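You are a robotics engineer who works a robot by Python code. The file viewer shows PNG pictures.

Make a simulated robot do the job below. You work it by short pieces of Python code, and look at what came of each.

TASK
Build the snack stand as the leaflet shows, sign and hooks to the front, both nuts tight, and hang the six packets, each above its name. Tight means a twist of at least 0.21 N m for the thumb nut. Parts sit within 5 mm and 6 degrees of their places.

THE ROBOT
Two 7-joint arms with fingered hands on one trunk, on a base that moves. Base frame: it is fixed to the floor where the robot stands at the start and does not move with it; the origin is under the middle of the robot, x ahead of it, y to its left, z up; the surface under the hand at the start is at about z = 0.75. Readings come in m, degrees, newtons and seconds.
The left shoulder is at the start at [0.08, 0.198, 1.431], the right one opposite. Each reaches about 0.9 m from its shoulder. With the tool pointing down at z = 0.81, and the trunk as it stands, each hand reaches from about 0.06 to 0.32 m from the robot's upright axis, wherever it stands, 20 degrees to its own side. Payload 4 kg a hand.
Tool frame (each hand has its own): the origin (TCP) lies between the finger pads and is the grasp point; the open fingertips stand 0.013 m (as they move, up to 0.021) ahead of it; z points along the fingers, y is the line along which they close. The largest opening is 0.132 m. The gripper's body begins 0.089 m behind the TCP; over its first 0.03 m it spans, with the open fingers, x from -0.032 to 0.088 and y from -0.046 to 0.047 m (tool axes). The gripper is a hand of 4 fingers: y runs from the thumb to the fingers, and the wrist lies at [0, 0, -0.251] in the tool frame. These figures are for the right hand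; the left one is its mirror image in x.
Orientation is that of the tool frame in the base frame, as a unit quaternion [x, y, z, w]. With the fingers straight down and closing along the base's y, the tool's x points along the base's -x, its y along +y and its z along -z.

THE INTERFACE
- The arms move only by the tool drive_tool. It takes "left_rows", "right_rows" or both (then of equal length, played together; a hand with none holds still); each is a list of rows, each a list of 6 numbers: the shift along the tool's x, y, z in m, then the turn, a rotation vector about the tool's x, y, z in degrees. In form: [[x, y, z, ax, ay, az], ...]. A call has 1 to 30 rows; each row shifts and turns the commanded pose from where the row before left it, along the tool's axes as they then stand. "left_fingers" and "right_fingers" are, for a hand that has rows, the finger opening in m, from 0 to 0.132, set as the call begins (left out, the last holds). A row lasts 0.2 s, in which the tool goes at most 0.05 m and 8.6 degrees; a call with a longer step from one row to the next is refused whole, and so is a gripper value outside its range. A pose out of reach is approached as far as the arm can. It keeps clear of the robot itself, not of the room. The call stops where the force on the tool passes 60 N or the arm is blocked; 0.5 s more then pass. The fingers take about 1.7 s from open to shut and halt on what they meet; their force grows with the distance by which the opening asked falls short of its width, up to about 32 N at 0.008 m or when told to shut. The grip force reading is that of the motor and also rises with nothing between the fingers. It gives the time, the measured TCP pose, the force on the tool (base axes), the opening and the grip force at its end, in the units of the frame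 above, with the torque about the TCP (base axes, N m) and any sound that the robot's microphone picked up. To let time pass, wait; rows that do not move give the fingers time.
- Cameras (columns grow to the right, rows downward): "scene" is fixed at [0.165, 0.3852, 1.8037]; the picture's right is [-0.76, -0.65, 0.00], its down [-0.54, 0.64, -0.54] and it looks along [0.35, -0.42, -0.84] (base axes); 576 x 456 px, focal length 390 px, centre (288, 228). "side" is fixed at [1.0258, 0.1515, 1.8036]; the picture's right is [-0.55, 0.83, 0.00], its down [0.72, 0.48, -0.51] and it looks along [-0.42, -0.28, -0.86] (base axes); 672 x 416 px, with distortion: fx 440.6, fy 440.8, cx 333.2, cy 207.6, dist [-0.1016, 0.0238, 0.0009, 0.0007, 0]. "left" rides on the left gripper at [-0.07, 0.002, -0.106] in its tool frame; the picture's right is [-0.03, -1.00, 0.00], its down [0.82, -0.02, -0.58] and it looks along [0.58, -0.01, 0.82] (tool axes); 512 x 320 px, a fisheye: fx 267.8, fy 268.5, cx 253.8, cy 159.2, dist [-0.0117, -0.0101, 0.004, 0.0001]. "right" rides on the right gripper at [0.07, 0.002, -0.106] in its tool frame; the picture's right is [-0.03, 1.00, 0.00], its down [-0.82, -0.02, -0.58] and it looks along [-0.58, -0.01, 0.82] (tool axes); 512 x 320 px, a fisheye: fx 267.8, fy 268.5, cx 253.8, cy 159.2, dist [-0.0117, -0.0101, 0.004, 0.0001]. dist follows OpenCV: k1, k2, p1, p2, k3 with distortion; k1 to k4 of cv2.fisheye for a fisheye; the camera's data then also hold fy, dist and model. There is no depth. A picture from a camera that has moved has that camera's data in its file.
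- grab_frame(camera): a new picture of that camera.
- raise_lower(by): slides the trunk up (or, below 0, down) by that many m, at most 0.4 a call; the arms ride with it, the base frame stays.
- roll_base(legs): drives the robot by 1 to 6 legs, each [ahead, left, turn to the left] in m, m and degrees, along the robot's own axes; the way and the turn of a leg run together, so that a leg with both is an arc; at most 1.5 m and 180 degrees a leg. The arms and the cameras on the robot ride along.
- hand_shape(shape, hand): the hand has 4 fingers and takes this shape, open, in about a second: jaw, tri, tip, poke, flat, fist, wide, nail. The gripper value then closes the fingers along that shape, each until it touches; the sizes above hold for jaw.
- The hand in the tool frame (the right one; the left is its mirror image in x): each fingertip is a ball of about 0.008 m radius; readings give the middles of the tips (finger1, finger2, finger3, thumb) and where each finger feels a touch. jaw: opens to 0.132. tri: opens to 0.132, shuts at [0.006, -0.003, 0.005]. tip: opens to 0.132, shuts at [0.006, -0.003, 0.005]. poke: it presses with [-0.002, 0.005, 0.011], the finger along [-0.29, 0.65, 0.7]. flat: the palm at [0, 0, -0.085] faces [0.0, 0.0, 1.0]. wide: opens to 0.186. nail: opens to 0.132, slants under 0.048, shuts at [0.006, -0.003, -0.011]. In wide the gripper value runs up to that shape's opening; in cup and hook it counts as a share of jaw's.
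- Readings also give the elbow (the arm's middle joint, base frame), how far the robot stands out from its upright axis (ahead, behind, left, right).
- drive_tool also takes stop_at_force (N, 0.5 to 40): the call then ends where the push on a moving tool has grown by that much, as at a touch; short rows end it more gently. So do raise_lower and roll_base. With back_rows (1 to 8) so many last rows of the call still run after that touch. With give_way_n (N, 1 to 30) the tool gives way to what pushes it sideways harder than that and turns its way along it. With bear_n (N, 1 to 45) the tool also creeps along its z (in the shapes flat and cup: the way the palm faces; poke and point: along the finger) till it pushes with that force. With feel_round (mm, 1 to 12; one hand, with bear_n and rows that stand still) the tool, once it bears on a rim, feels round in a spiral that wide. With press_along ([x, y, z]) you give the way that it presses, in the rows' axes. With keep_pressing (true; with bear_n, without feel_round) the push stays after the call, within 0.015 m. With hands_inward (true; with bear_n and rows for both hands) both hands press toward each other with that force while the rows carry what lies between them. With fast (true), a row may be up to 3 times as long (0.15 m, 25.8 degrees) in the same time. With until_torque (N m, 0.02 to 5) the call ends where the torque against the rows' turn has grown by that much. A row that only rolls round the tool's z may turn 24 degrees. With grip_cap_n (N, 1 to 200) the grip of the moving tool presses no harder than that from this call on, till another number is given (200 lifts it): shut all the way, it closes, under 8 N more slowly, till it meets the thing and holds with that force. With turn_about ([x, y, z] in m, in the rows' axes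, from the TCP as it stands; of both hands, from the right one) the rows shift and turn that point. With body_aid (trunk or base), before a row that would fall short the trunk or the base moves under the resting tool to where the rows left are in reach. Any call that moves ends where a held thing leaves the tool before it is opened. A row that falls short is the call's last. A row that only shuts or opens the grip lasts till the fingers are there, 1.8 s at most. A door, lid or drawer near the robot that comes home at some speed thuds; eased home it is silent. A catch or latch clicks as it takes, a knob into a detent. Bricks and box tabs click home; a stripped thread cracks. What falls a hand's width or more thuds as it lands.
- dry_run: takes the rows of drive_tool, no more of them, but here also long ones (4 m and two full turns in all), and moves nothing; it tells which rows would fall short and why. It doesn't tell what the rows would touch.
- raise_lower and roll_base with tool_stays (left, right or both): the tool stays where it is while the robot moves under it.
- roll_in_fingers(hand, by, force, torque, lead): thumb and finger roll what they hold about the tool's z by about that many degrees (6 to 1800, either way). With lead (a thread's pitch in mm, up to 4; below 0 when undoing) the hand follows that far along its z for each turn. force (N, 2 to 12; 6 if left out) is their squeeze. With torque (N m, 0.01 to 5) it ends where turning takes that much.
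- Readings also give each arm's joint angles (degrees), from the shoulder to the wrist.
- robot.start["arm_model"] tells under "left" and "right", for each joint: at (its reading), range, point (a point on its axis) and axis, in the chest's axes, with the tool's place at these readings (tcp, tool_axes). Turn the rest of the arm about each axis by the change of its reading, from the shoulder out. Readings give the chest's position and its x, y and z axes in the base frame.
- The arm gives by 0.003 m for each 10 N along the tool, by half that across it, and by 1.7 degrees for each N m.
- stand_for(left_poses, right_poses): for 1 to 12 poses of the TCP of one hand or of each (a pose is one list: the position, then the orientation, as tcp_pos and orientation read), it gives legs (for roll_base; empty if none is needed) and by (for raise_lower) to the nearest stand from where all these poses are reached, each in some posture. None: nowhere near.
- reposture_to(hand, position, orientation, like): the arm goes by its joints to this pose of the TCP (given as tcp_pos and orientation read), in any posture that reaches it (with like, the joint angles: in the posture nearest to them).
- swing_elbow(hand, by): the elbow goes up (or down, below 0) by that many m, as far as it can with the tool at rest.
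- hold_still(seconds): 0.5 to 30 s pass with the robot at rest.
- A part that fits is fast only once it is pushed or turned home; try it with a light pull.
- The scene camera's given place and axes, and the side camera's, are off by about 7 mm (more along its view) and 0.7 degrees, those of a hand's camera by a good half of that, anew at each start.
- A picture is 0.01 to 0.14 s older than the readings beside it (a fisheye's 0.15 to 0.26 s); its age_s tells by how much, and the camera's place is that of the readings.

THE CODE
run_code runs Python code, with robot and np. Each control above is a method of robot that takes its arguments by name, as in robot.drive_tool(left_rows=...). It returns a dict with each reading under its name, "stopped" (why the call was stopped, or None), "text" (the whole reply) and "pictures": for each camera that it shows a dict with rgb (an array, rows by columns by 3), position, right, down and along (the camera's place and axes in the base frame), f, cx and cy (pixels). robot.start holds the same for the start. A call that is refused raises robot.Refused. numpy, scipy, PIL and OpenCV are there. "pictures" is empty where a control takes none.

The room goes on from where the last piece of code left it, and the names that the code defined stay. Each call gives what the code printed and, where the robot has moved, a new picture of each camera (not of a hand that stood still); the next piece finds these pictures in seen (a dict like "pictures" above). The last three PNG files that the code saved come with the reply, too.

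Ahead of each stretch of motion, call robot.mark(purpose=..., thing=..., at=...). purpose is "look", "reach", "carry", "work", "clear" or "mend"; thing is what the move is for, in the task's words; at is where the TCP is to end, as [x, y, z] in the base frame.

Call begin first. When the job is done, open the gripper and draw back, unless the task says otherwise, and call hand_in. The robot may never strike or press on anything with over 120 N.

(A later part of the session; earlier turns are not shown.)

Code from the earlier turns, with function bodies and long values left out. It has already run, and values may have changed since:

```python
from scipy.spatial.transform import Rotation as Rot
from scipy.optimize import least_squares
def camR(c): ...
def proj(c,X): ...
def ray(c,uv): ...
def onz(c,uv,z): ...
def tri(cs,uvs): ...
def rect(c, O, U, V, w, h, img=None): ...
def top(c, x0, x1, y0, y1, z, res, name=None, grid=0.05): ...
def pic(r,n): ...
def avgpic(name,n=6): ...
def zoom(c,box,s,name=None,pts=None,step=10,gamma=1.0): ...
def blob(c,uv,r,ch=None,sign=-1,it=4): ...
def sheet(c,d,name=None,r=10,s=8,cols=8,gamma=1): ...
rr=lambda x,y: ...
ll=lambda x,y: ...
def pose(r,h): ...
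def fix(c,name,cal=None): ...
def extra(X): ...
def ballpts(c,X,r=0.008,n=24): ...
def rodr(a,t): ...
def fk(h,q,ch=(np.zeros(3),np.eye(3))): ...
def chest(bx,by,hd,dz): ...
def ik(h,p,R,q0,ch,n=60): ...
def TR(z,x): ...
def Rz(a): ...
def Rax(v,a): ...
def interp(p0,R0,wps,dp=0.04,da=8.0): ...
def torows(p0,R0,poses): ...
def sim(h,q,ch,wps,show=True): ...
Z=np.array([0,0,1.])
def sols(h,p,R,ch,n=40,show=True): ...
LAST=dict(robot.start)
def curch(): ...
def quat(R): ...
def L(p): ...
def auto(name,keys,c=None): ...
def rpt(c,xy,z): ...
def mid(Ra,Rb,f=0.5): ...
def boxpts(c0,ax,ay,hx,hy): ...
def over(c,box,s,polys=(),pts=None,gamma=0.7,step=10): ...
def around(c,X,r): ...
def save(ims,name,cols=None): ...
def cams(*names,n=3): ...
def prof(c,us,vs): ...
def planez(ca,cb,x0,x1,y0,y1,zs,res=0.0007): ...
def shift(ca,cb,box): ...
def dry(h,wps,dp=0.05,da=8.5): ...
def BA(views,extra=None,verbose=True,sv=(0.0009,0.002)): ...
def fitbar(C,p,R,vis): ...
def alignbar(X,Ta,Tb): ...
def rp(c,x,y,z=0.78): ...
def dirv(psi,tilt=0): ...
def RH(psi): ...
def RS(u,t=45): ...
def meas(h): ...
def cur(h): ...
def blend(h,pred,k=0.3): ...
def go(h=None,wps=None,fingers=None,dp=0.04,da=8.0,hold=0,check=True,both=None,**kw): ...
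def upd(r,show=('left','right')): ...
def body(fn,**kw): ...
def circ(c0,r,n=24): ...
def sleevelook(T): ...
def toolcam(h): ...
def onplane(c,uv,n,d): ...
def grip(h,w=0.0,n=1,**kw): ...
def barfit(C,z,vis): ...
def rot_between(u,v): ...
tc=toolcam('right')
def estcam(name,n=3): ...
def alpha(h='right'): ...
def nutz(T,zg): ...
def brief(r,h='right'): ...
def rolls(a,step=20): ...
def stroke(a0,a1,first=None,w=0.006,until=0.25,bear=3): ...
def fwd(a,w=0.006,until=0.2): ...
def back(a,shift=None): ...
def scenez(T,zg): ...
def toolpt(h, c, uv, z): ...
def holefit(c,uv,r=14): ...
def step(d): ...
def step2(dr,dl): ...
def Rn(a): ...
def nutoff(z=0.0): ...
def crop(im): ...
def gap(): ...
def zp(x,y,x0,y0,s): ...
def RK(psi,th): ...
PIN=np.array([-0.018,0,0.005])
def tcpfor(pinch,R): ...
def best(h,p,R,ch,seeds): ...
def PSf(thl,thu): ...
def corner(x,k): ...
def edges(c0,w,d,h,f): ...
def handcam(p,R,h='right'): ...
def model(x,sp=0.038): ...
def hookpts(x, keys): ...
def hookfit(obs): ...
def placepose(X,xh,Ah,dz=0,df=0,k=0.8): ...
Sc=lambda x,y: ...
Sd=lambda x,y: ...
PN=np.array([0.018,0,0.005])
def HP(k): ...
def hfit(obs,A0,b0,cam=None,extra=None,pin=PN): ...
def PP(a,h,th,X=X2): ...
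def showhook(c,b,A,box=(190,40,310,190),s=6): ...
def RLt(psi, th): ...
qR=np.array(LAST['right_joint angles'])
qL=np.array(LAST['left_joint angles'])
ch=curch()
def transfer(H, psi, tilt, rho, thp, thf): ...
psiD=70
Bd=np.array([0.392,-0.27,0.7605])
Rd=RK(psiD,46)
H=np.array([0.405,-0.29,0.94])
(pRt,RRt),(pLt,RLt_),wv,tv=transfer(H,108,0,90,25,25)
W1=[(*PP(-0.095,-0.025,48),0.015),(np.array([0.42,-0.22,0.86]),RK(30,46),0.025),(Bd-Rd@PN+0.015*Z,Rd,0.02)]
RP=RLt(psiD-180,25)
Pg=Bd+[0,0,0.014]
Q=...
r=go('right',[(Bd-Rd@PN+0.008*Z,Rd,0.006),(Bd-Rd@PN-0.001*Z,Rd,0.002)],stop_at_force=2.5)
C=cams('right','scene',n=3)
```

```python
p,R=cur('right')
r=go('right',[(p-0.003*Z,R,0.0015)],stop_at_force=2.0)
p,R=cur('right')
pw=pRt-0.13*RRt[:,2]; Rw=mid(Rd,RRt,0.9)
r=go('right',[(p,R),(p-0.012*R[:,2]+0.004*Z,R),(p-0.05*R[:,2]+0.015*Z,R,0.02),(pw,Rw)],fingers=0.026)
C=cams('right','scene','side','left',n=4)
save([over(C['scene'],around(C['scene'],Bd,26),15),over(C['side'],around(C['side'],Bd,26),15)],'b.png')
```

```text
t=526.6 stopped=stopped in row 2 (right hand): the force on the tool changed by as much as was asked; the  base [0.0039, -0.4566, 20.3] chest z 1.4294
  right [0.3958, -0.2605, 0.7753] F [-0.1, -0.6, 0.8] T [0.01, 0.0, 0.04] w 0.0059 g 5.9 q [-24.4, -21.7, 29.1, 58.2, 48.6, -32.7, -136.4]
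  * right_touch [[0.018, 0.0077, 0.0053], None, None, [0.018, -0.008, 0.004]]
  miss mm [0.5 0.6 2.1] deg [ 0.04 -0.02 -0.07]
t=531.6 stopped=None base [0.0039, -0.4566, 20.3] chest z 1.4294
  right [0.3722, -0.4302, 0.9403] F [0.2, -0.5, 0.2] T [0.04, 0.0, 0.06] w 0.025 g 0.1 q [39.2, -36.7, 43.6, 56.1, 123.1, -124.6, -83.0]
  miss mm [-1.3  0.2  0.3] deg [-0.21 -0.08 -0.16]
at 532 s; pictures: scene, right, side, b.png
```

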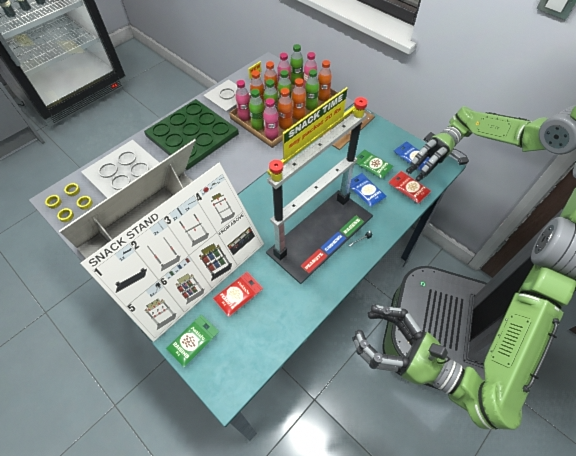

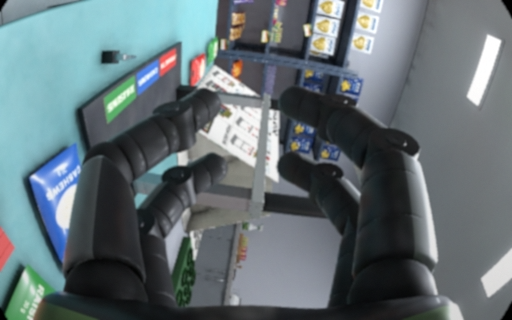

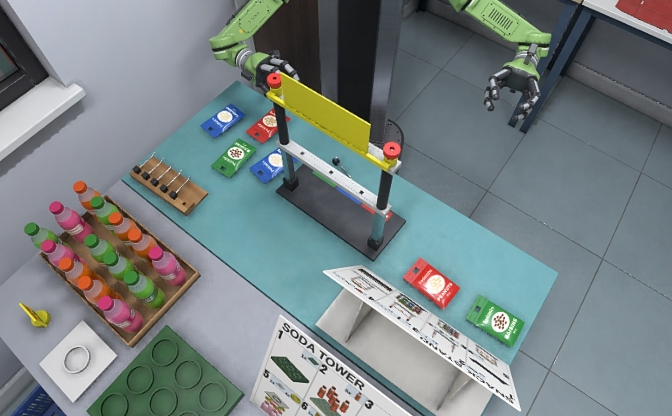

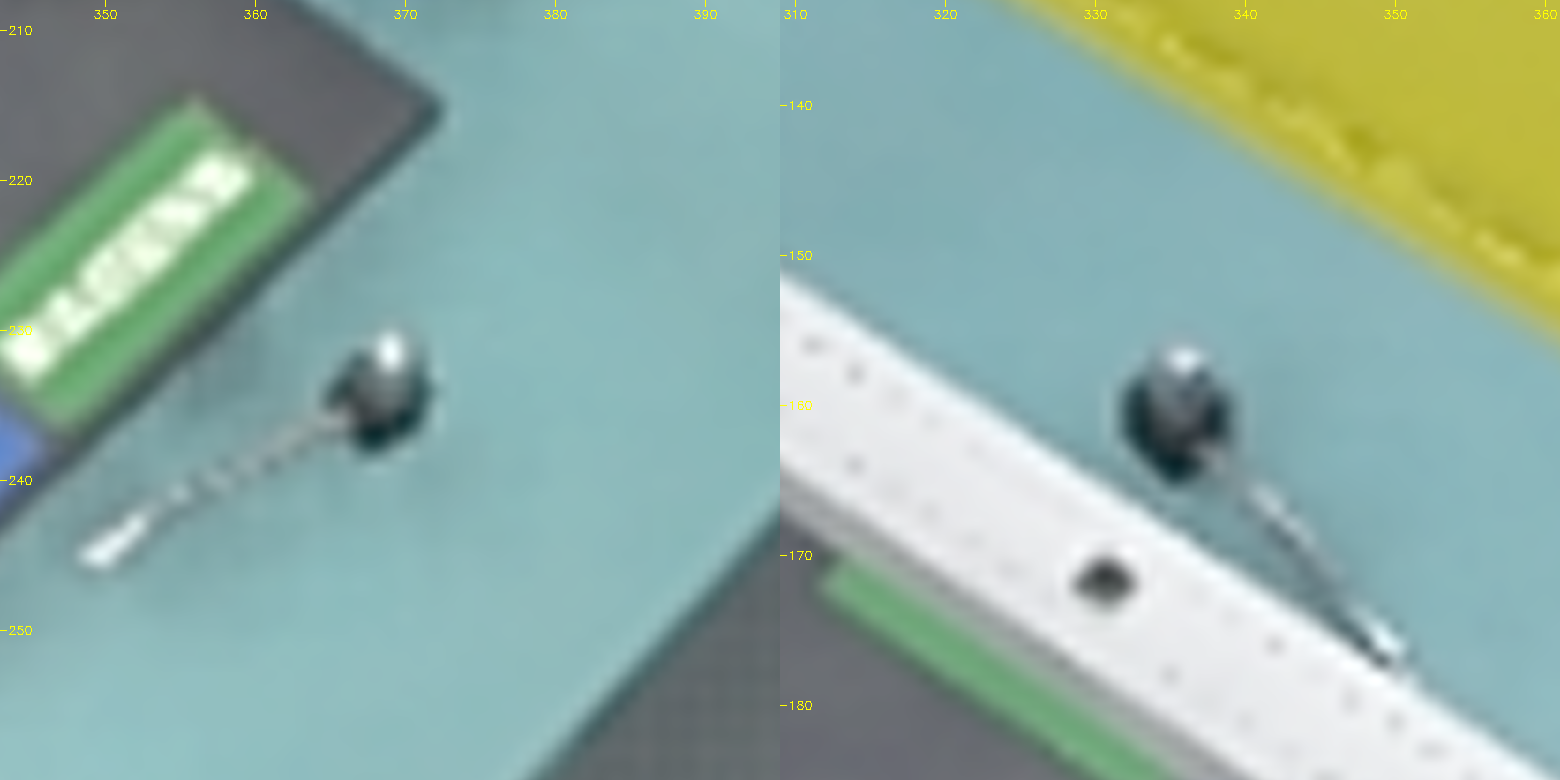

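```python
bc=around(C['scene'],Bd,26); bs=around(C['side'],Bd,26)
Sc=lambda x,y: zp(x,y,bc[0],bc[1],15); Sd=lambda x,y: zp(x-780,y,bs[0],bs[1],15)
Z3={}
for n,a,b_ in [('tip',(95,557),(1392,650)),('peg',(390,350),(1185,357)),('block',(379,402),(1177,420))]:
    X,e=tri([C['scene'],C['side']],[Sc(*a),Sd(*b_)]); Z3[n]=X; print(n,np.round(X,4),e)
d=Z3['tip']-Z3['block']; psiW=np.degrees(np.arctan2(d[1],d[0])); print(psiW)
RP=RLt(psiW-180,25); Pg=np.r_[(Z3['peg'][:2]+Z3['block'][:2])/2,0.7745]
gl=Pg-RP@PN
robot.mark(purpose='mend',thing='fallen hook (take it by the peg)',at=[float(v) for v in gl])
wl=[(np.array([0.33,-0.10,0.93]),RLt(-55,50)),(gl-0.035*RP[:,2],RP,0.03)]
r=go('left',wl,fingers=0.02,grip_cap_n=8)
C=cams('left','scene','side',n=4)
tl=toolcam('left')
save([over(C['left'],(170,20,330,220),5,gamma=0.6,pts=[Z3['peg'],Z3['block'],Z3['tip']])],'b.png')
```

```text
tip [ 0.4171 -0.2024  0.7566] [array([ 0.7, -0.6]), array([0.6, 0.8])]
peg [ 0.3939 -0.2669  0.7787] [array([ 0.1, -0.1]), array([0.1, 0.1])]
block [ 0.3935 -0.2689  0.7561] [array([ 0.1, -0.1]), array([0.1, 0.1])]
70.50983955443219
t=536.0 stopped=None base [0.0039, -0.4566, 20.3] chest z 1.4278
  left [0.3936, -0.2662, 0.816] F [-0.9, 0.7, 0.2] T [0.02, 0.02, -0.06] w 0.0188 g 0.0 q [-10.0, -1.4, 48.0, 25.9, 54.0, -103.8, -1.8]
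  miss mm [-0.3  1.1 -2.4] deg [ 0.04  0.01 -0.37]
at 536 s; pictures: scene, left, side, b.png
```

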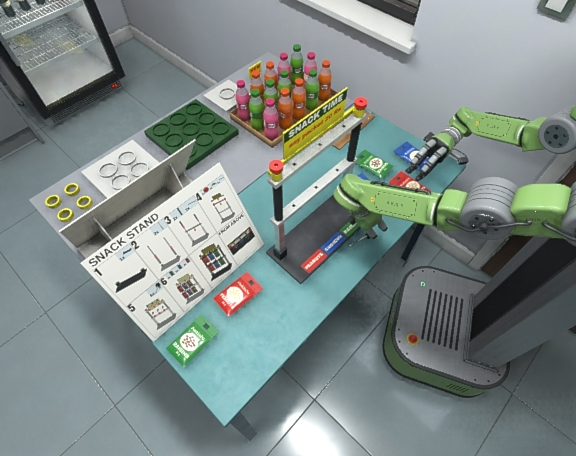

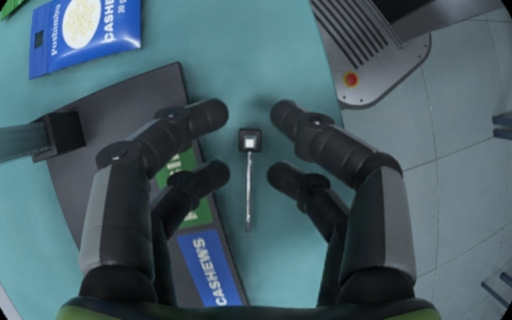

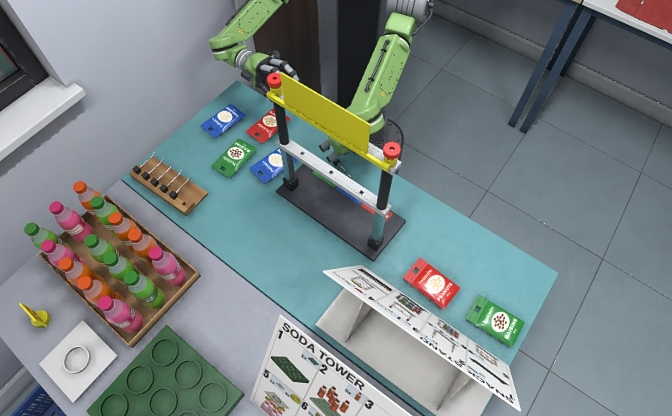

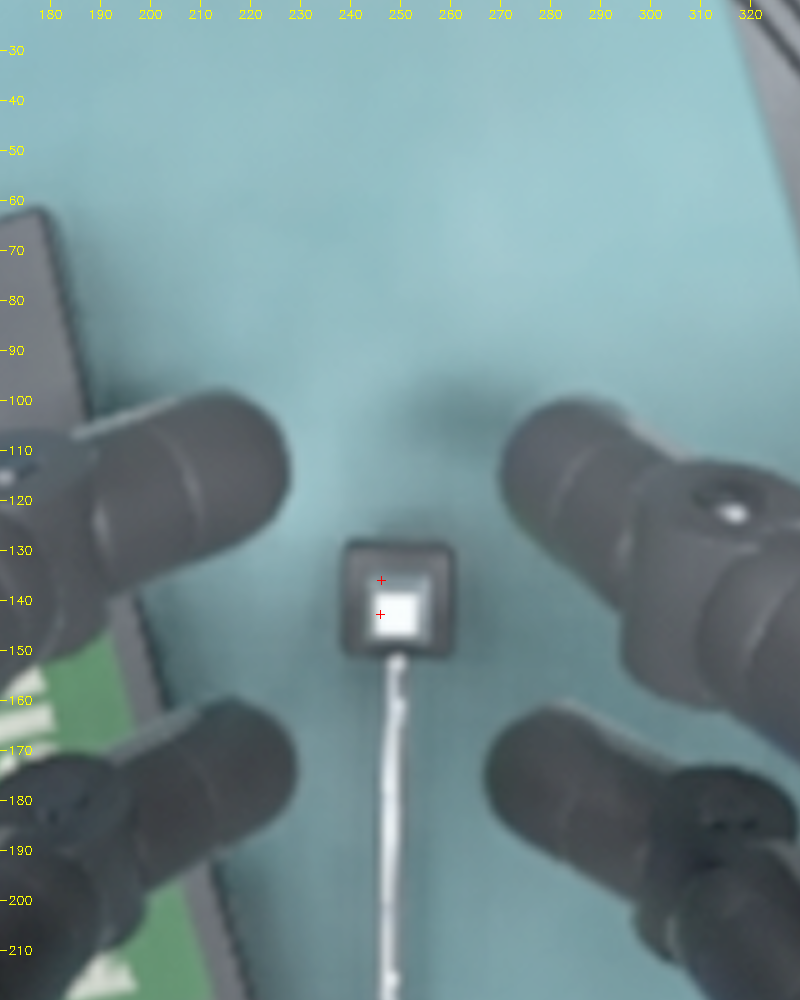

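```python
def hfit(obs,A0,b0,cam=None,extra=None,pin=PN):
    cam=cam or tc
    keys=list(obs); uv=np.array([obs[k] for k in keys]); P=np.array([HP(k) for k in keys])
    def res(x):
        A=Rot.from_rotvec(x[3:]).as_matrix()@A0; r_=(proj(cam,P@A.T+x[:3])-uv).ravel()
        return np.r_[r_,x[3:]*1.0,extra(x[:3],A) if extra else []]
    o=least_squares(res,np.r_[b0,0,0,0],x_scale=[.001]*3+[.01]*3); A=Rot.from_rotvec(o.x[3:]).as_matrix()@A0
    print('b',np.round(o.x[:3],4),'rot (hook axes)',np.round(np.degrees(A0.T@o.x[3:]),1),'pinch',np.round(A.T@(pin-o.x[:3])*1000,1),'res',np.round(np.abs(o.fun).max(),2),'wire angle',round(np.degrees(np.arctan2(-A[0,0],-A[2,0])),1)); return o.x[:3],A
p,R=cur('left'); fw=dirv(psiW); A0=R.T@np.array([-fw,np.cross(Z,fw),-Z]).T
bl,Al=hfit({(1,-1,0):(238.3,128),(1,1,0):(261,128.2),(-1,1,0):(261,151.7),(-1,-1,0):(238,151.5),'peg':(249,143),'tip':(247,229)},A0,R.T@(Z3['block']+0.008*Z-p),cam=tl,extra=lambda b,A:100*(R@A[:,2])[:2]-100*np.array([0,0]))
print(p+R@bl,p,meas('left')[0]); print(proj(tl,LAST['left_fingertips']))
```

```text
b [ 0.0207 -0.0002  0.0462] rot (hook axes) [-0.   0.4  0.4] pinch [-14.7  -0.2 -38.6] res 1.47 wire angle 114.6
[ 0.39333105 -0.26760355  0.76700706] [ 0.39381609 -0.26699911  0.81765161] [ 0.3936 -0.2662  0.816 ]
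[[212.76987815 115.45181454]
 [217.22951043 174.28777347]
 [280.19688877 174.9295899 ]
 [287.39761347 114.35962747]]
at 536 s; pictures: none, as the robot has not moved
```

```python
tgt=p+R@(bl+Al@[0,0,-0.0085]); gl=tgt-R@PN
r=go('left',[(gl-0.010*R[:,2],R,0.015),(gl,R,0.004)],stop_at_force=2.5)
C=cams('left',n=4)
save([over(C['left'],(190,110,310,270),6,gamma=0.6)],'b.png')
```

```text
t=538.0 stopped=None base [0.0039, -0.4566, 20.3] chest z 1.4278
  left [0.3879, -0.2815, 0.7874] F [0.3, 0.3, -0.4] T [0.0, 0.03, -0.01] w 0.0188 g 0.1 q [-11.9, 1.4, 41.8, 24.9, 51.8, -97.5, -4.5]
  miss mm [-0.7 -0.6 -0.2] deg [-0.06 -0.02 -0.08]
at 538 s; pictures: scene, left, side, b.png
```

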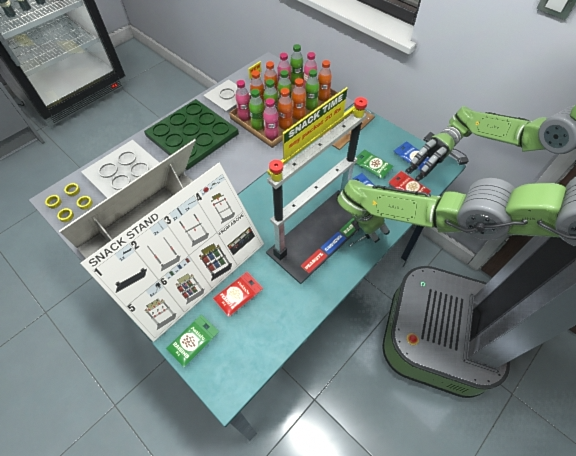

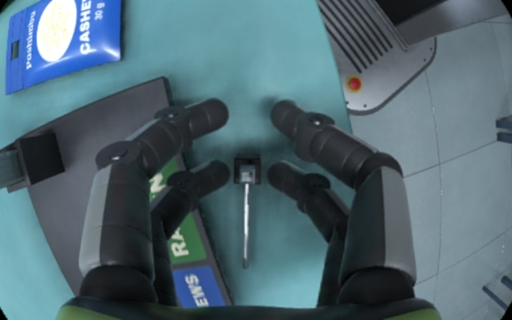

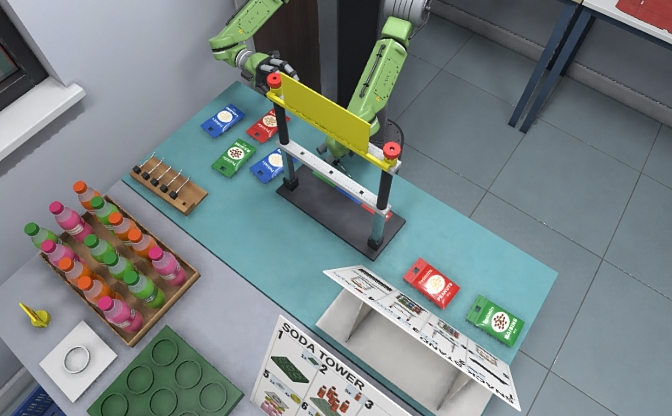

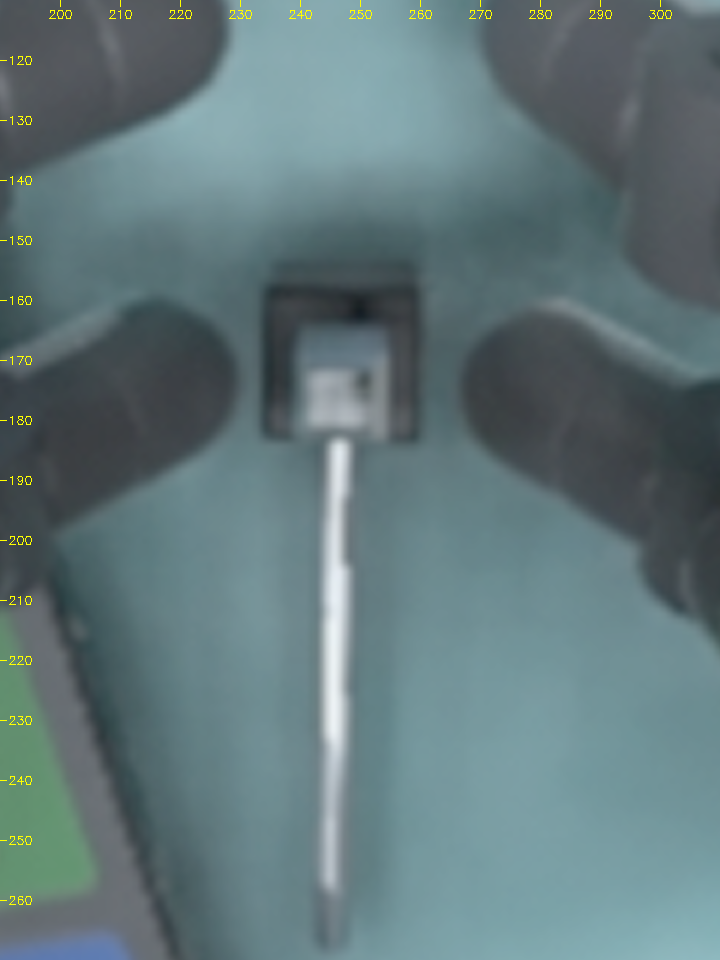

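```python
bl,Al=hfit({(1,-1,0):(233.8,157.5),(1,1,0):(260.2,157.5),(-1,1,0):(260,183.7),(-1,-1,0):(233.8,183.4),'peg':(246.3,176.3),'tip':(245,266)},Al,bl,cam=tl,extra=lambda b,A:100*(R@A[:,2])[:2])
r=upd(robot.drive_tool(left_rows=[[0.]*6,[0.]*6,[0.]*6],left_fingers=0.003,grip_cap_n=8),('left',)); print(r['left_fingertips'])
c1=cams('left',n=2)['left']
save([over(c1,(190,110,310,270),5,gamma=0.6)],'b.png')
```

```text
b [0.0201 0.0008 0.0113] rot (hook axes) [ 0.  -0.1 -0.2] pinch [-0.7  0.8 -6.6] res 1.14 wire angle 114.6
t=539.5 stopped=None base [0.0039, -0.4566, 20.3] chest z 1.4289
  left [0.3878, -0.2813, 0.7879] F [-0.26, 0.25, 0.51] T [0.05, 0.04, 0.0] w 0.0026 g 0.1 q [-11.9, 1.4, 41.9, 24.9, 51.8, -97.5, -4.5]
  * left_touch [None, [0.0187, 0.0049, 0.0067], [0.0203, -0.0059, 0.009], None]
[[-0.0179, 0.0088, 0.0045], [0.0185, 0.0112, 0.0059], [0.0178, -0.0108, 0.0061], [-0.0197, -0.0098, 0.0046]]
at 540 s; pictures: scene, left, side, b.png
```

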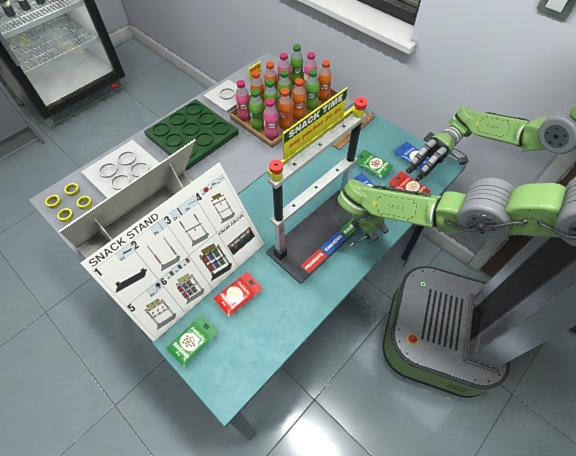

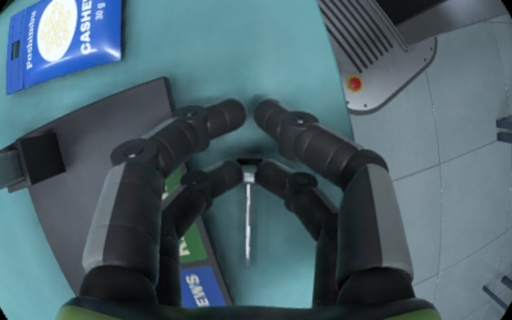

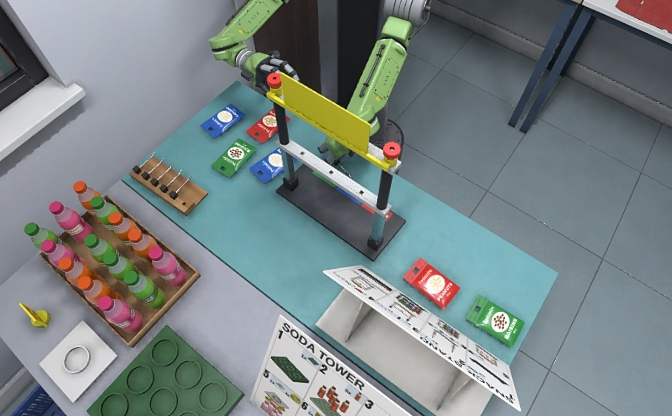

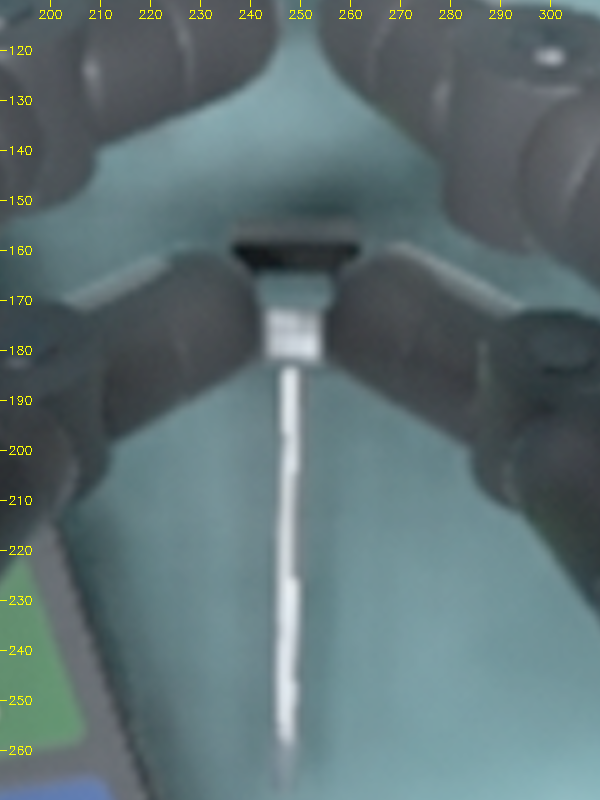

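```python
r=upd(robot.drive_tool(left_rows=[[0.]*6]*3),('left',)); print(r['left_fingertips'])
if r['left_gripper_force']<2:
    r=upd(robot.drive_tool(left_rows=[[0.]*6]*3,left_fingers=0.0,grip_cap_n=5),('left',)); print(r['left_fingertips'])
c1=cams('left',n=2)['left']
save([over(c1,(190,110,310,270),5,gamma=0.6)],'b.png')
```

```text
t=540.5 stopped=None base [0.0039, -0.4566, 20.3] chest z 1.4288
  left [0.3879, -0.2814, 0.7878] F [-0.75, 0.18, 1.9] T [-0.01, -0.03, 0.01] w 0.0027 g 0.0 q [-11.9, 1.4, 41.9, 24.9, 51.8, -97.5, -4.5]
  * left_touch [None, [0.0195, 0.006, 0.0083], [0.0198, -0.0047, 0.0071], None]
[[-0.0179, 0.0088, 0.0045], [0.0185, 0.0112, 0.0059], [0.0177, -0.0108, 0.0068], [-0.0197, -0.0098, 0.0046]]
t=541.4 stopped=None base [0.0039, -0.4566, 20.3] chest z 1.4288
  left [0.388, -0.2815, 0.7878] F [0.09, 0.04, 1.95] T [0.01, -0.02, -0.02] w 0.0012 g 4.8 q [-11.9, 1.4, 41.9, 24.9, 51.8, -97.5, -4.5]
  * left_touch [None, [0.0192, 0.0059, 0.0074], [0.0184, -0.0049, 0.0069], None]
[[-0.018, 0.0064, 0.0037], [0.0176, 0.0108, 0.0067], [0.0188, -0.0093, 0.0056], [-0.0191, -0.0061, 0.0038]]
at 541 s; pictures: scene, side, b.png
```

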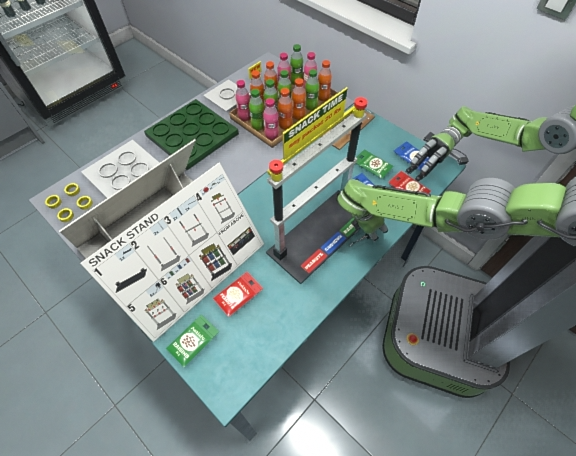

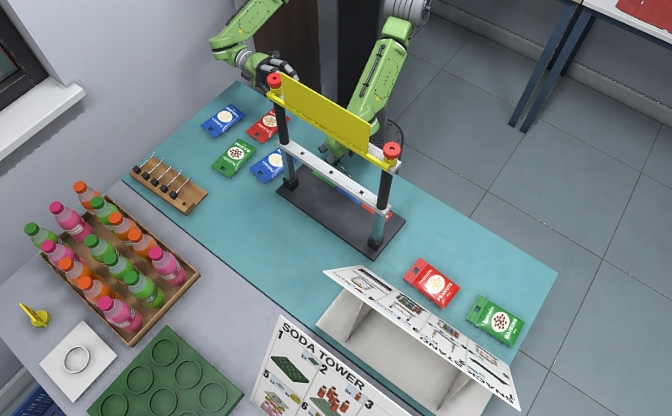

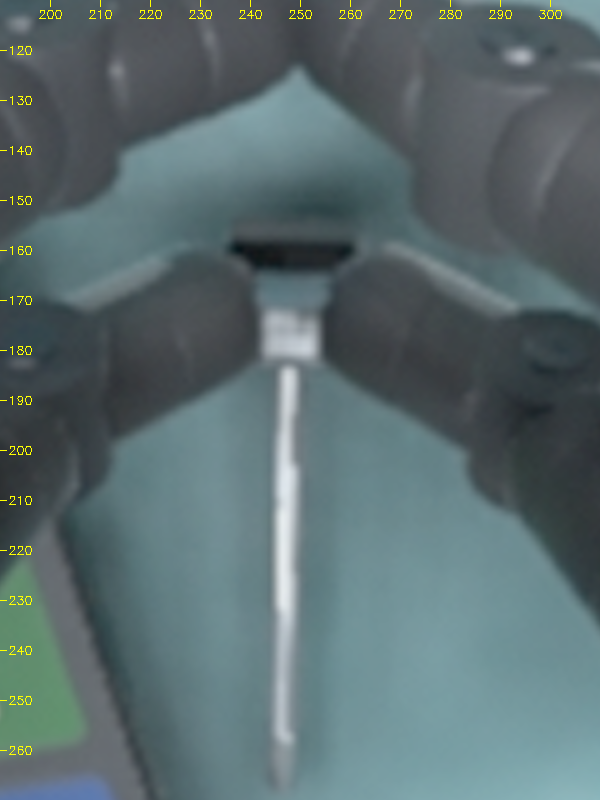

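```python
p,R=cur('left')
r=go('left',[(p+0.025*Z,R,0.008)]); print(r['left_fingertips'])
c2=cams('left',n=2)['left']
save([over(c,(190,110,310,270),5,gamma=0.6) for c in (c1,c2)],'b.png')
print(dry('left',[(p+0.05*Z,R),(pLt,RLt_)]))
```

```text
t=542.6 stopped=None base [0.0039, -0.4566, 20.3] chest z 1.4288
  left [0.3879, -0.2798, 0.8131] F [0.3, -0.2, 0.1] T [0.03, 0.0, -0.01] w 0.0012 g 5.0 q [-11.8, -3.4, 49.0, 26.7, 53.8, -102.6, -0.8]
  * left_touch [None, [0.0191, 0.0049, 0.006], [0.0195, -0.005, 0.0063], None]
  miss mm [-0.5  1.3  0.5] deg [ 0.04 -0.13 -0.11]
[[-0.018, 0.0064, 0.0037], [0.0176, 0.0108, 0.0067], [0.0188, -0.0093, 0.0056], [-0.0191, -0.0061, 0.0038]]
every row is in reach
left fingertips at the last pose, as now bent (base frame): [[0.428, -0.257, 0.934], [0.403, -0.283, 0.93], [0.402, -0.282, 0.95], [0.429, -0.256, 0.946]]
at 543 s; pictures: scene, left, side, b.png
```

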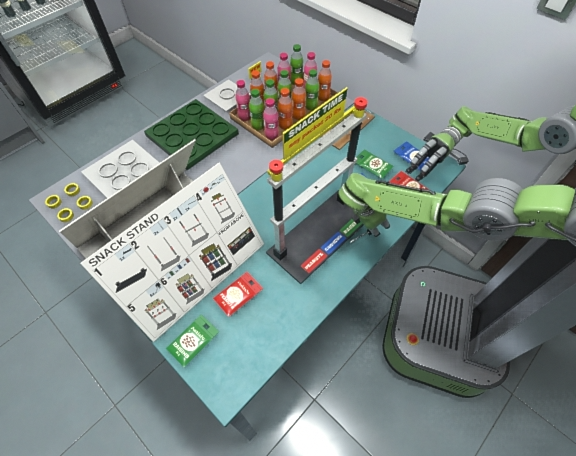

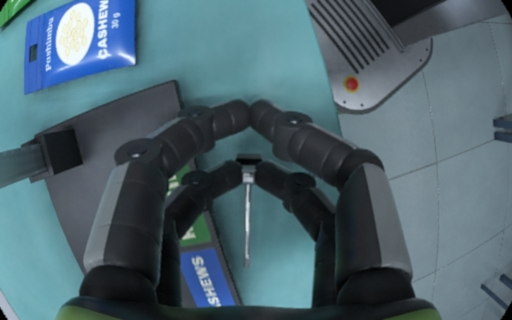

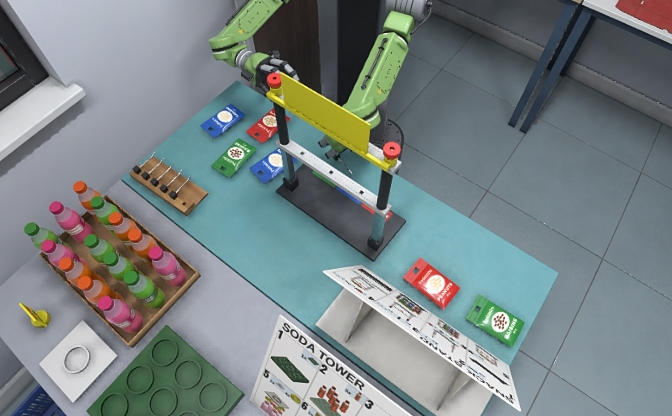

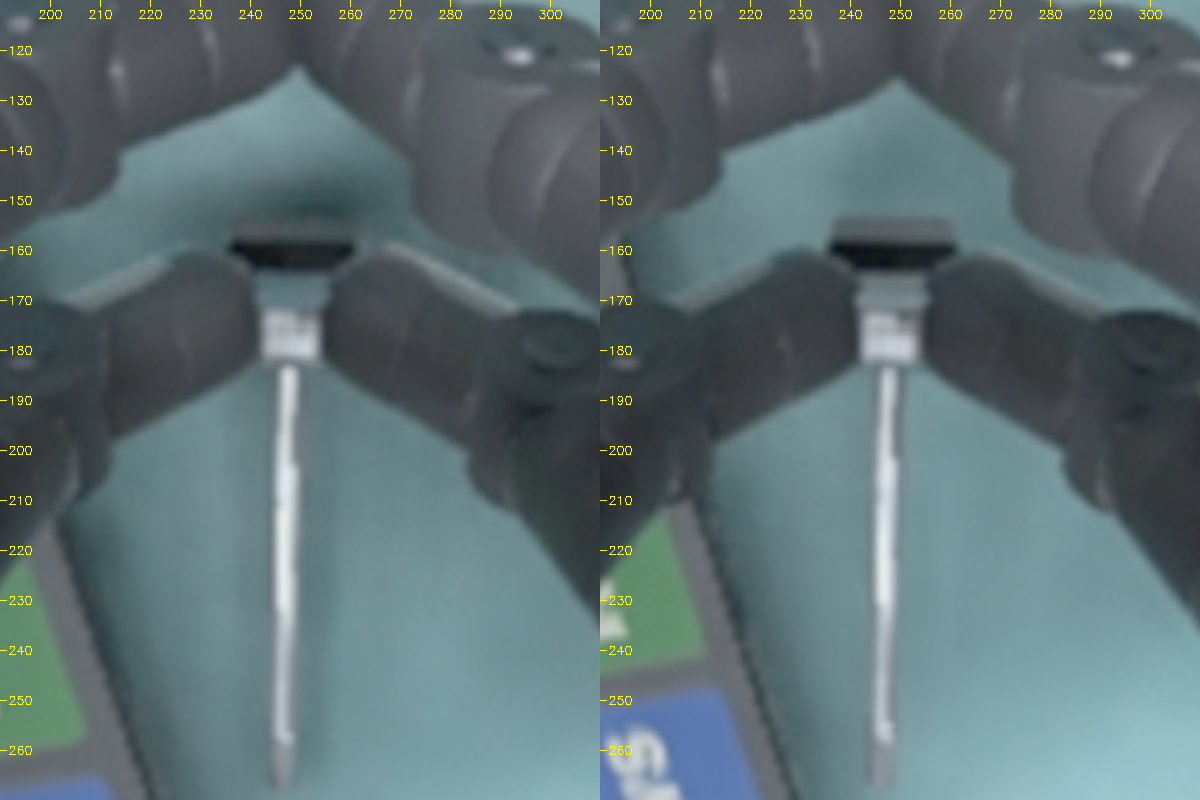

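```python
p,R=cur('left')
wl=[(p+0.03*Z,R,0.015),(pLt,RLt_,0.02)]
pts=np.array([[-0.09,0,-0.09],[-0.09,0,-0.125],[-0.035,0.05,-0.04],[-0.035,-0.05,-0.04],[0.018+0.066,0,0.005-0.02],[0,0,-0.251]])
for q_,R_ in interp(p,R,wl,0.02,16): 
    P=pts@R_.T+q_; print(np.round(P[:,0].max(),3),np.round(P[P[:,0].argmax()],3),'minz',np.round(P[:,2].min(),3))
pm,Rm=interp(p,R,wl,0.02,6)[13]
r=go('left',[wl[0],(pm,Rm,0.02)],da=6); print(r['left_fingertips'])
c3=cams('left',n=2)['left']
save([over(c,(190,110,310,270),5,gamma=0.6) for c in (c2,c3)],'b.png')
```

```text
0.43 [ 0.43  -0.311  0.879] minz 0.806
0.43 [ 0.43  -0.311  0.894] minz 0.821
0.445 [ 0.445 -0.294  0.901] minz 0.818
0.455 [ 0.455 -0.275  0.904] minz 0.818
0.461 [ 0.461 -0.257  0.904] minz 0.822
0.462 [ 0.462 -0.24   0.901] minz 0.832
0.461 [ 0.461 -0.2    0.983] minz 0.846
0.459 [ 0.459 -0.177  0.973] minz 0.864
0.45 [ 0.45  -0.158  0.961] minz 0.887
0.436 [ 0.436 -0.145  0.95 ] minz 0.888
0.417 [ 0.417 -0.139  0.94 ] minz 0.89
t=545.7 stopped=None base [0.0039, -0.4566, 20.3] chest z 1.4243
  left [0.3993, -0.2723, 0.8903] F [0.1, -0.5, 0.4] T [-0.01, 0.01, 0.0] w 0.0012 g 4.9 q [7.7, 19.2, 33.0, 1.1, 98.2, -120.6, 38.7]
  * left_touch [None, [0.0184, 0.0044, 0.0057], [0.0187, -0.0044, 0.0058], None]
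  miss mm [-1.   1.3 -1.1] deg [-0.08  0.01 -0.06]
[[-0.018, 0.0064, 0.0037], [0.0182, 0.01, 0.0043], [0.0188, -0.0093, 0.0056], [-0.0191, -0.0061, 0.0038]]
at 546 s; pictures: scene, left, side, b.png
```

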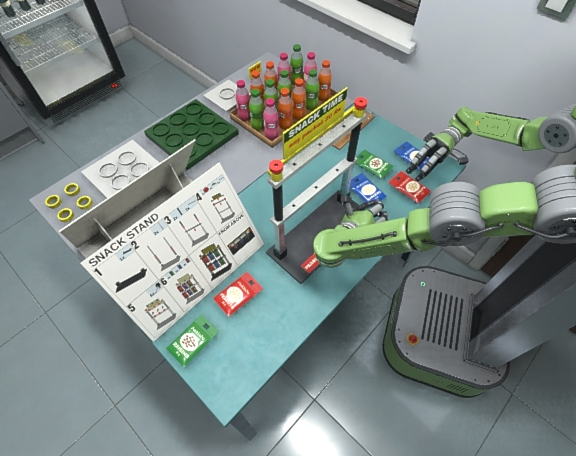

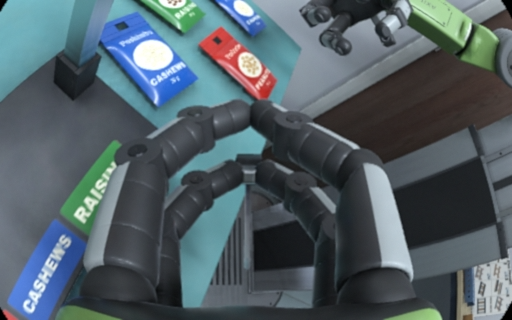

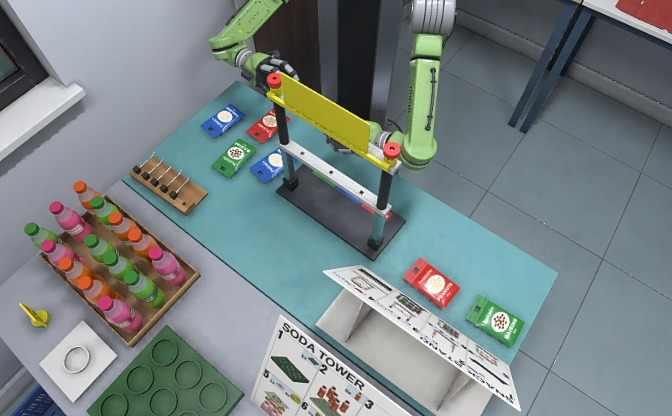

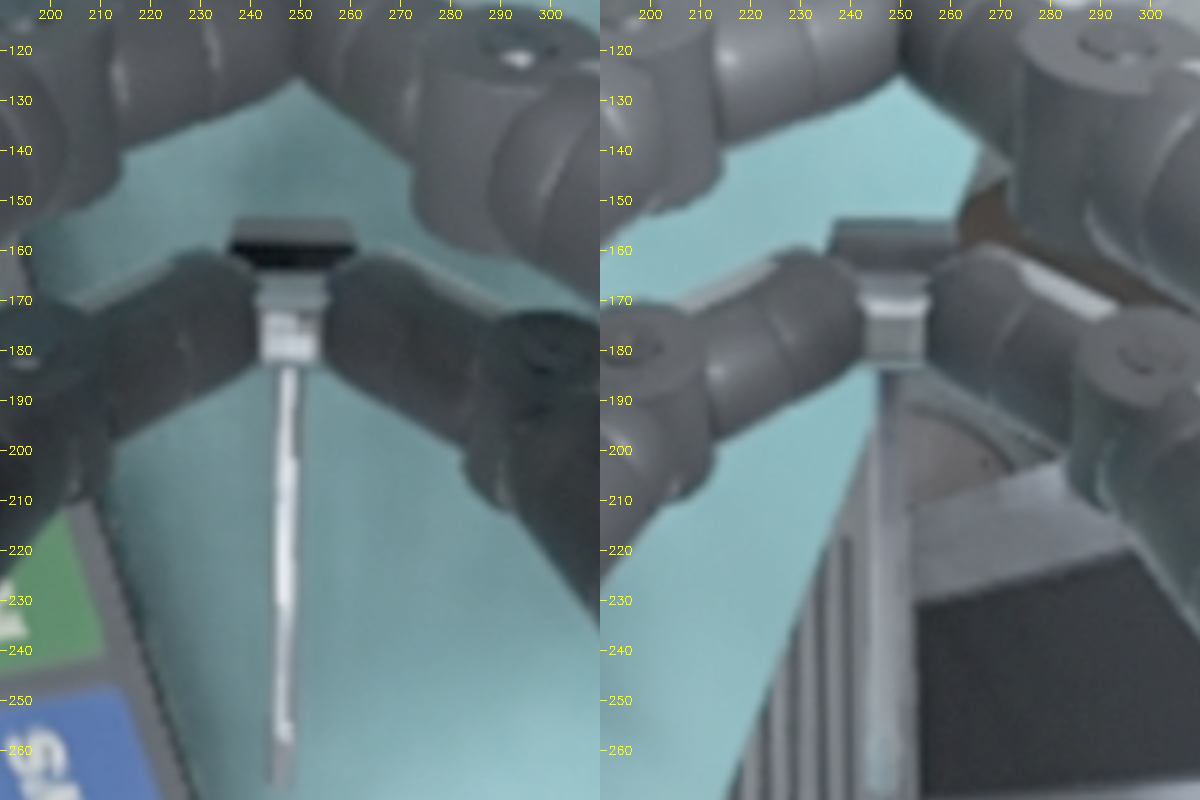

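```python
H=np.array([0.425,-0.29,0.94]); (pRt,RRt),(pLt,RLt_),wv,tv=transfer(H,108,0,90,25,25)
robot.mark(purpose='mend',thing='fallen hook (pass it to the right hand)',at=[float(v) for v in pRt])
r=go(both={'left':([(pLt,RLt_,0.02)],None),'right':([(pRt+0.04*tv,RRt,0.012)],None)},da=6); print(r['left_fingertips'])
C=cams('left','right','scene',n=3)
save([over(C['right'],(170,20,330,200),5,gamma=0.6),over(C['left'],(170,60,330,280),4,gamma=0.6)],'b.png')
```

```text
t=548.5 stopped=None base [0.0039, -0.4566, 20.3] chest z 1.4237
  left [0.4331, -0.2674, 0.9403] F [-0.5, 0.4, -0.2] T [0.02, 0.0, -0.01] w 0.0012 g 4.4 q [12.2, -18.4, 64.8, 1.3, 127.2, -98.7, 77.1]
  right [0.4216, -0.3404, 0.9392] F [-0.4, -0.3, 0.0] T [-0.01, -0.01, 0.06] w 0.025 g 0.1 q [14.8, -28.8, 42.1, 47.6, 124.4, -94.7, -91.6]
  * left_touch [None, [0.0198, 0.0039, 0.0047], [0.0195, -0.0034, 0.0058], None]
  miss mm [ 0.8 -0.9  0.3] deg [0.26 0.01 0.23]
  miss mm [-0.1 -1.  -0.8] deg [-0.33 -0.14  0.19]
[[-0.018, 0.0064, 0.0037], [0.0182, 0.01, 0.0043], [0.0188, -0.0093, 0.0056], [-0.0191, -0.0061, 0.0038]]
at 548 s; pictures: scene, right, left, side, b.png
```

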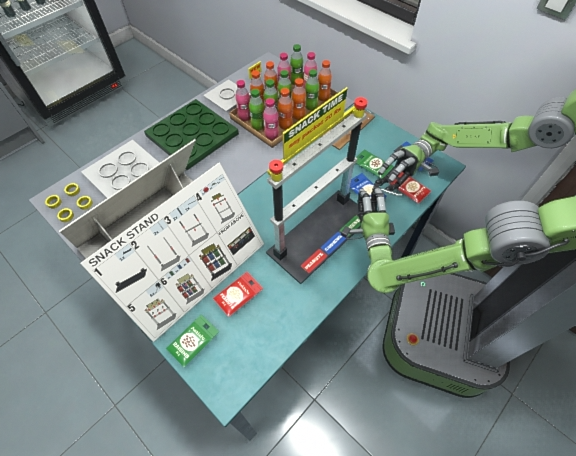

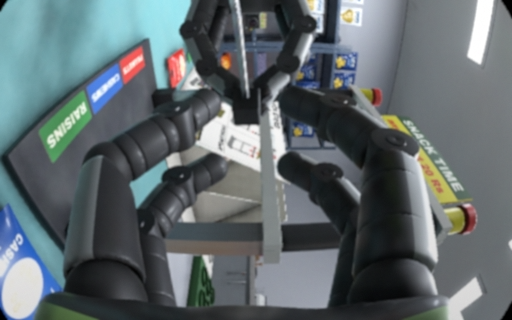

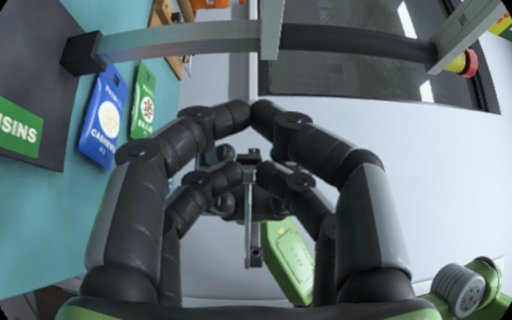

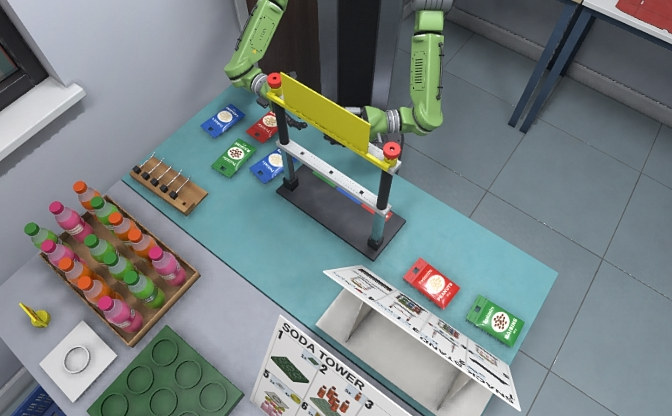

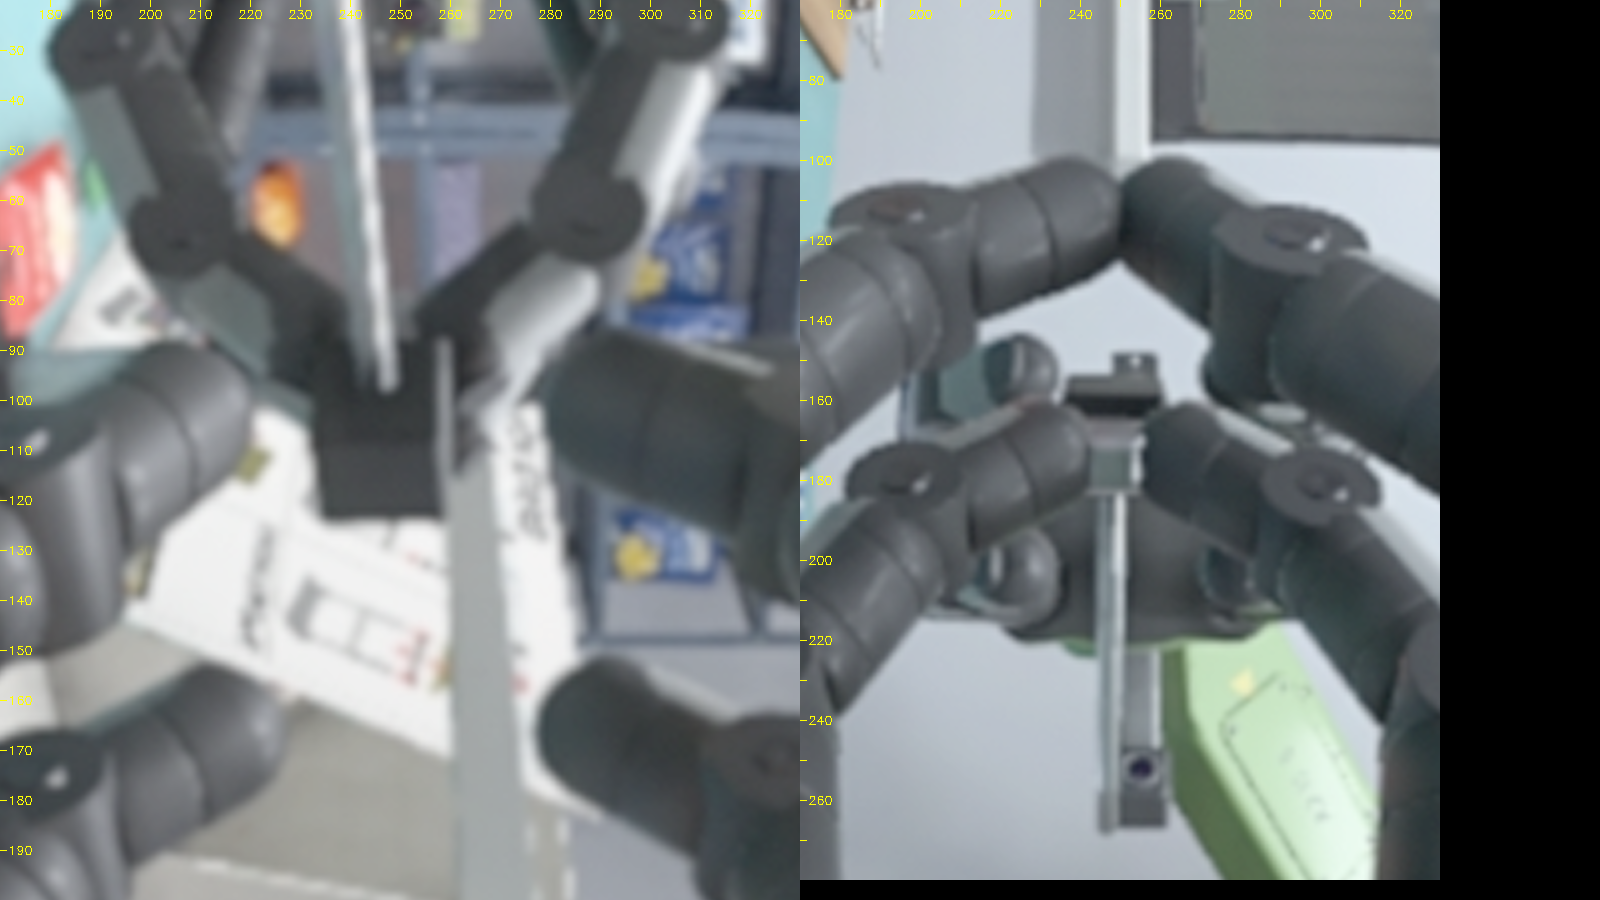

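```python
pl,Rl=cur('left'); p,R=cur('right')
bw=pl+Rl@(bl+Al@[0,0,0.001]); Aw=Rl@Al; b_pred=R.T@(bw-p); A_pred=R.T@Aw
print('pred',np.round(b_pred,4),np.round(proj(tc,np.array([HP(k) for k in [(-1,-1,1),(-1,1,1),(1,-1,1),(1,1,1)]])@A_pred.T+b_pred),1))
HPo=HP
def HP(k): return np.array(k[1]) if (isinstance(k,tuple) and k[0]=='p') else HPo(k)
br,Ar=hfit({(-1,-1,1):(233,109),(-1,1,1):(257.5,108.7),(1,-1,1):(234.3,124),(1,1,1):(258.3,123.8),('p',(-0.0073,0,0.0068)):(245.5,96)},A_pred,b_pred,pin=PIN,extra=lambda b,A:np.r_[Rot.from_matrix(A@A_pred.T).as_rotvec()*30,(b-b_pred)*150])
print(np.round(proj(tc,np.array([[-0.05,0,0.0065],[-0.06,0,0.0065]])@Ar.T+br),1))
print('right tips in left cam',np.round(proj(handcam(pl,Rl,'left'),np.array(LAST['right_fingertips'])@R.T+p),1))
```

```text
pred [ 0.0018 -0.0004  0.0502] [[237.1 111.9]
 [261.8 111.3]
 [238.9 126.6]
 [261.8 126.1]]
b [ 0.0049 -0.0026  0.0479] rot (hook axes) [ 0.4  0.1 -0.3] pinch [ 2.2  3.1 48.6] res 0.88 wire angle 115.5
[[241.5  37. ]
 [240.4  19.5]]
right tips in left cam [[275.1 205.4]
 [276.8 157.9]
 [221.4 156.4]
 [218.1 204.5]]
at 548 s; pictures: none, as the robot has not moved
```

```python
g=p+R@(br+Ar@[0,0,0.0100])-R@PIN; up_=R@Ar[:,2]
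r=go('right',[(g+0.014*up_,R,0.013),(g,R,0.004)],stop_at_force=2.5); print(r.get('right_touch'),r['left_ft_force'],r.get('left_touch'))
C=cams('left','right',n=3)
save([over(C['right'],(180,40,320,200),5,gamma=0.5),over(C['left'],(180,110,320,270),5,gamma=0.6)],'b.png')
```

```text
t=550.8 stopped=None base [0.0039, -0.4566, 20.3] chest z 1.4232
  right [0.4074, -0.3035, 0.9378] F [0.4, 0.2, 0.3] T [-0.01, 0.01, 0.0] w 0.025 g 0.1 q [5.7, -29.6, 41.1, 49.0, 125.2, -84.6, -97.0]
  miss mm [0.1 0.3 0.8] deg [-0.23 -0.1   0.13]
None [-0.2, -0.1, -0.8] [None, [0.0185, 0.0041, 0.0051], [0.0178, -0.0037, 0.0066], None]
at 551 s; pictures: scene, right, side, b.png
```

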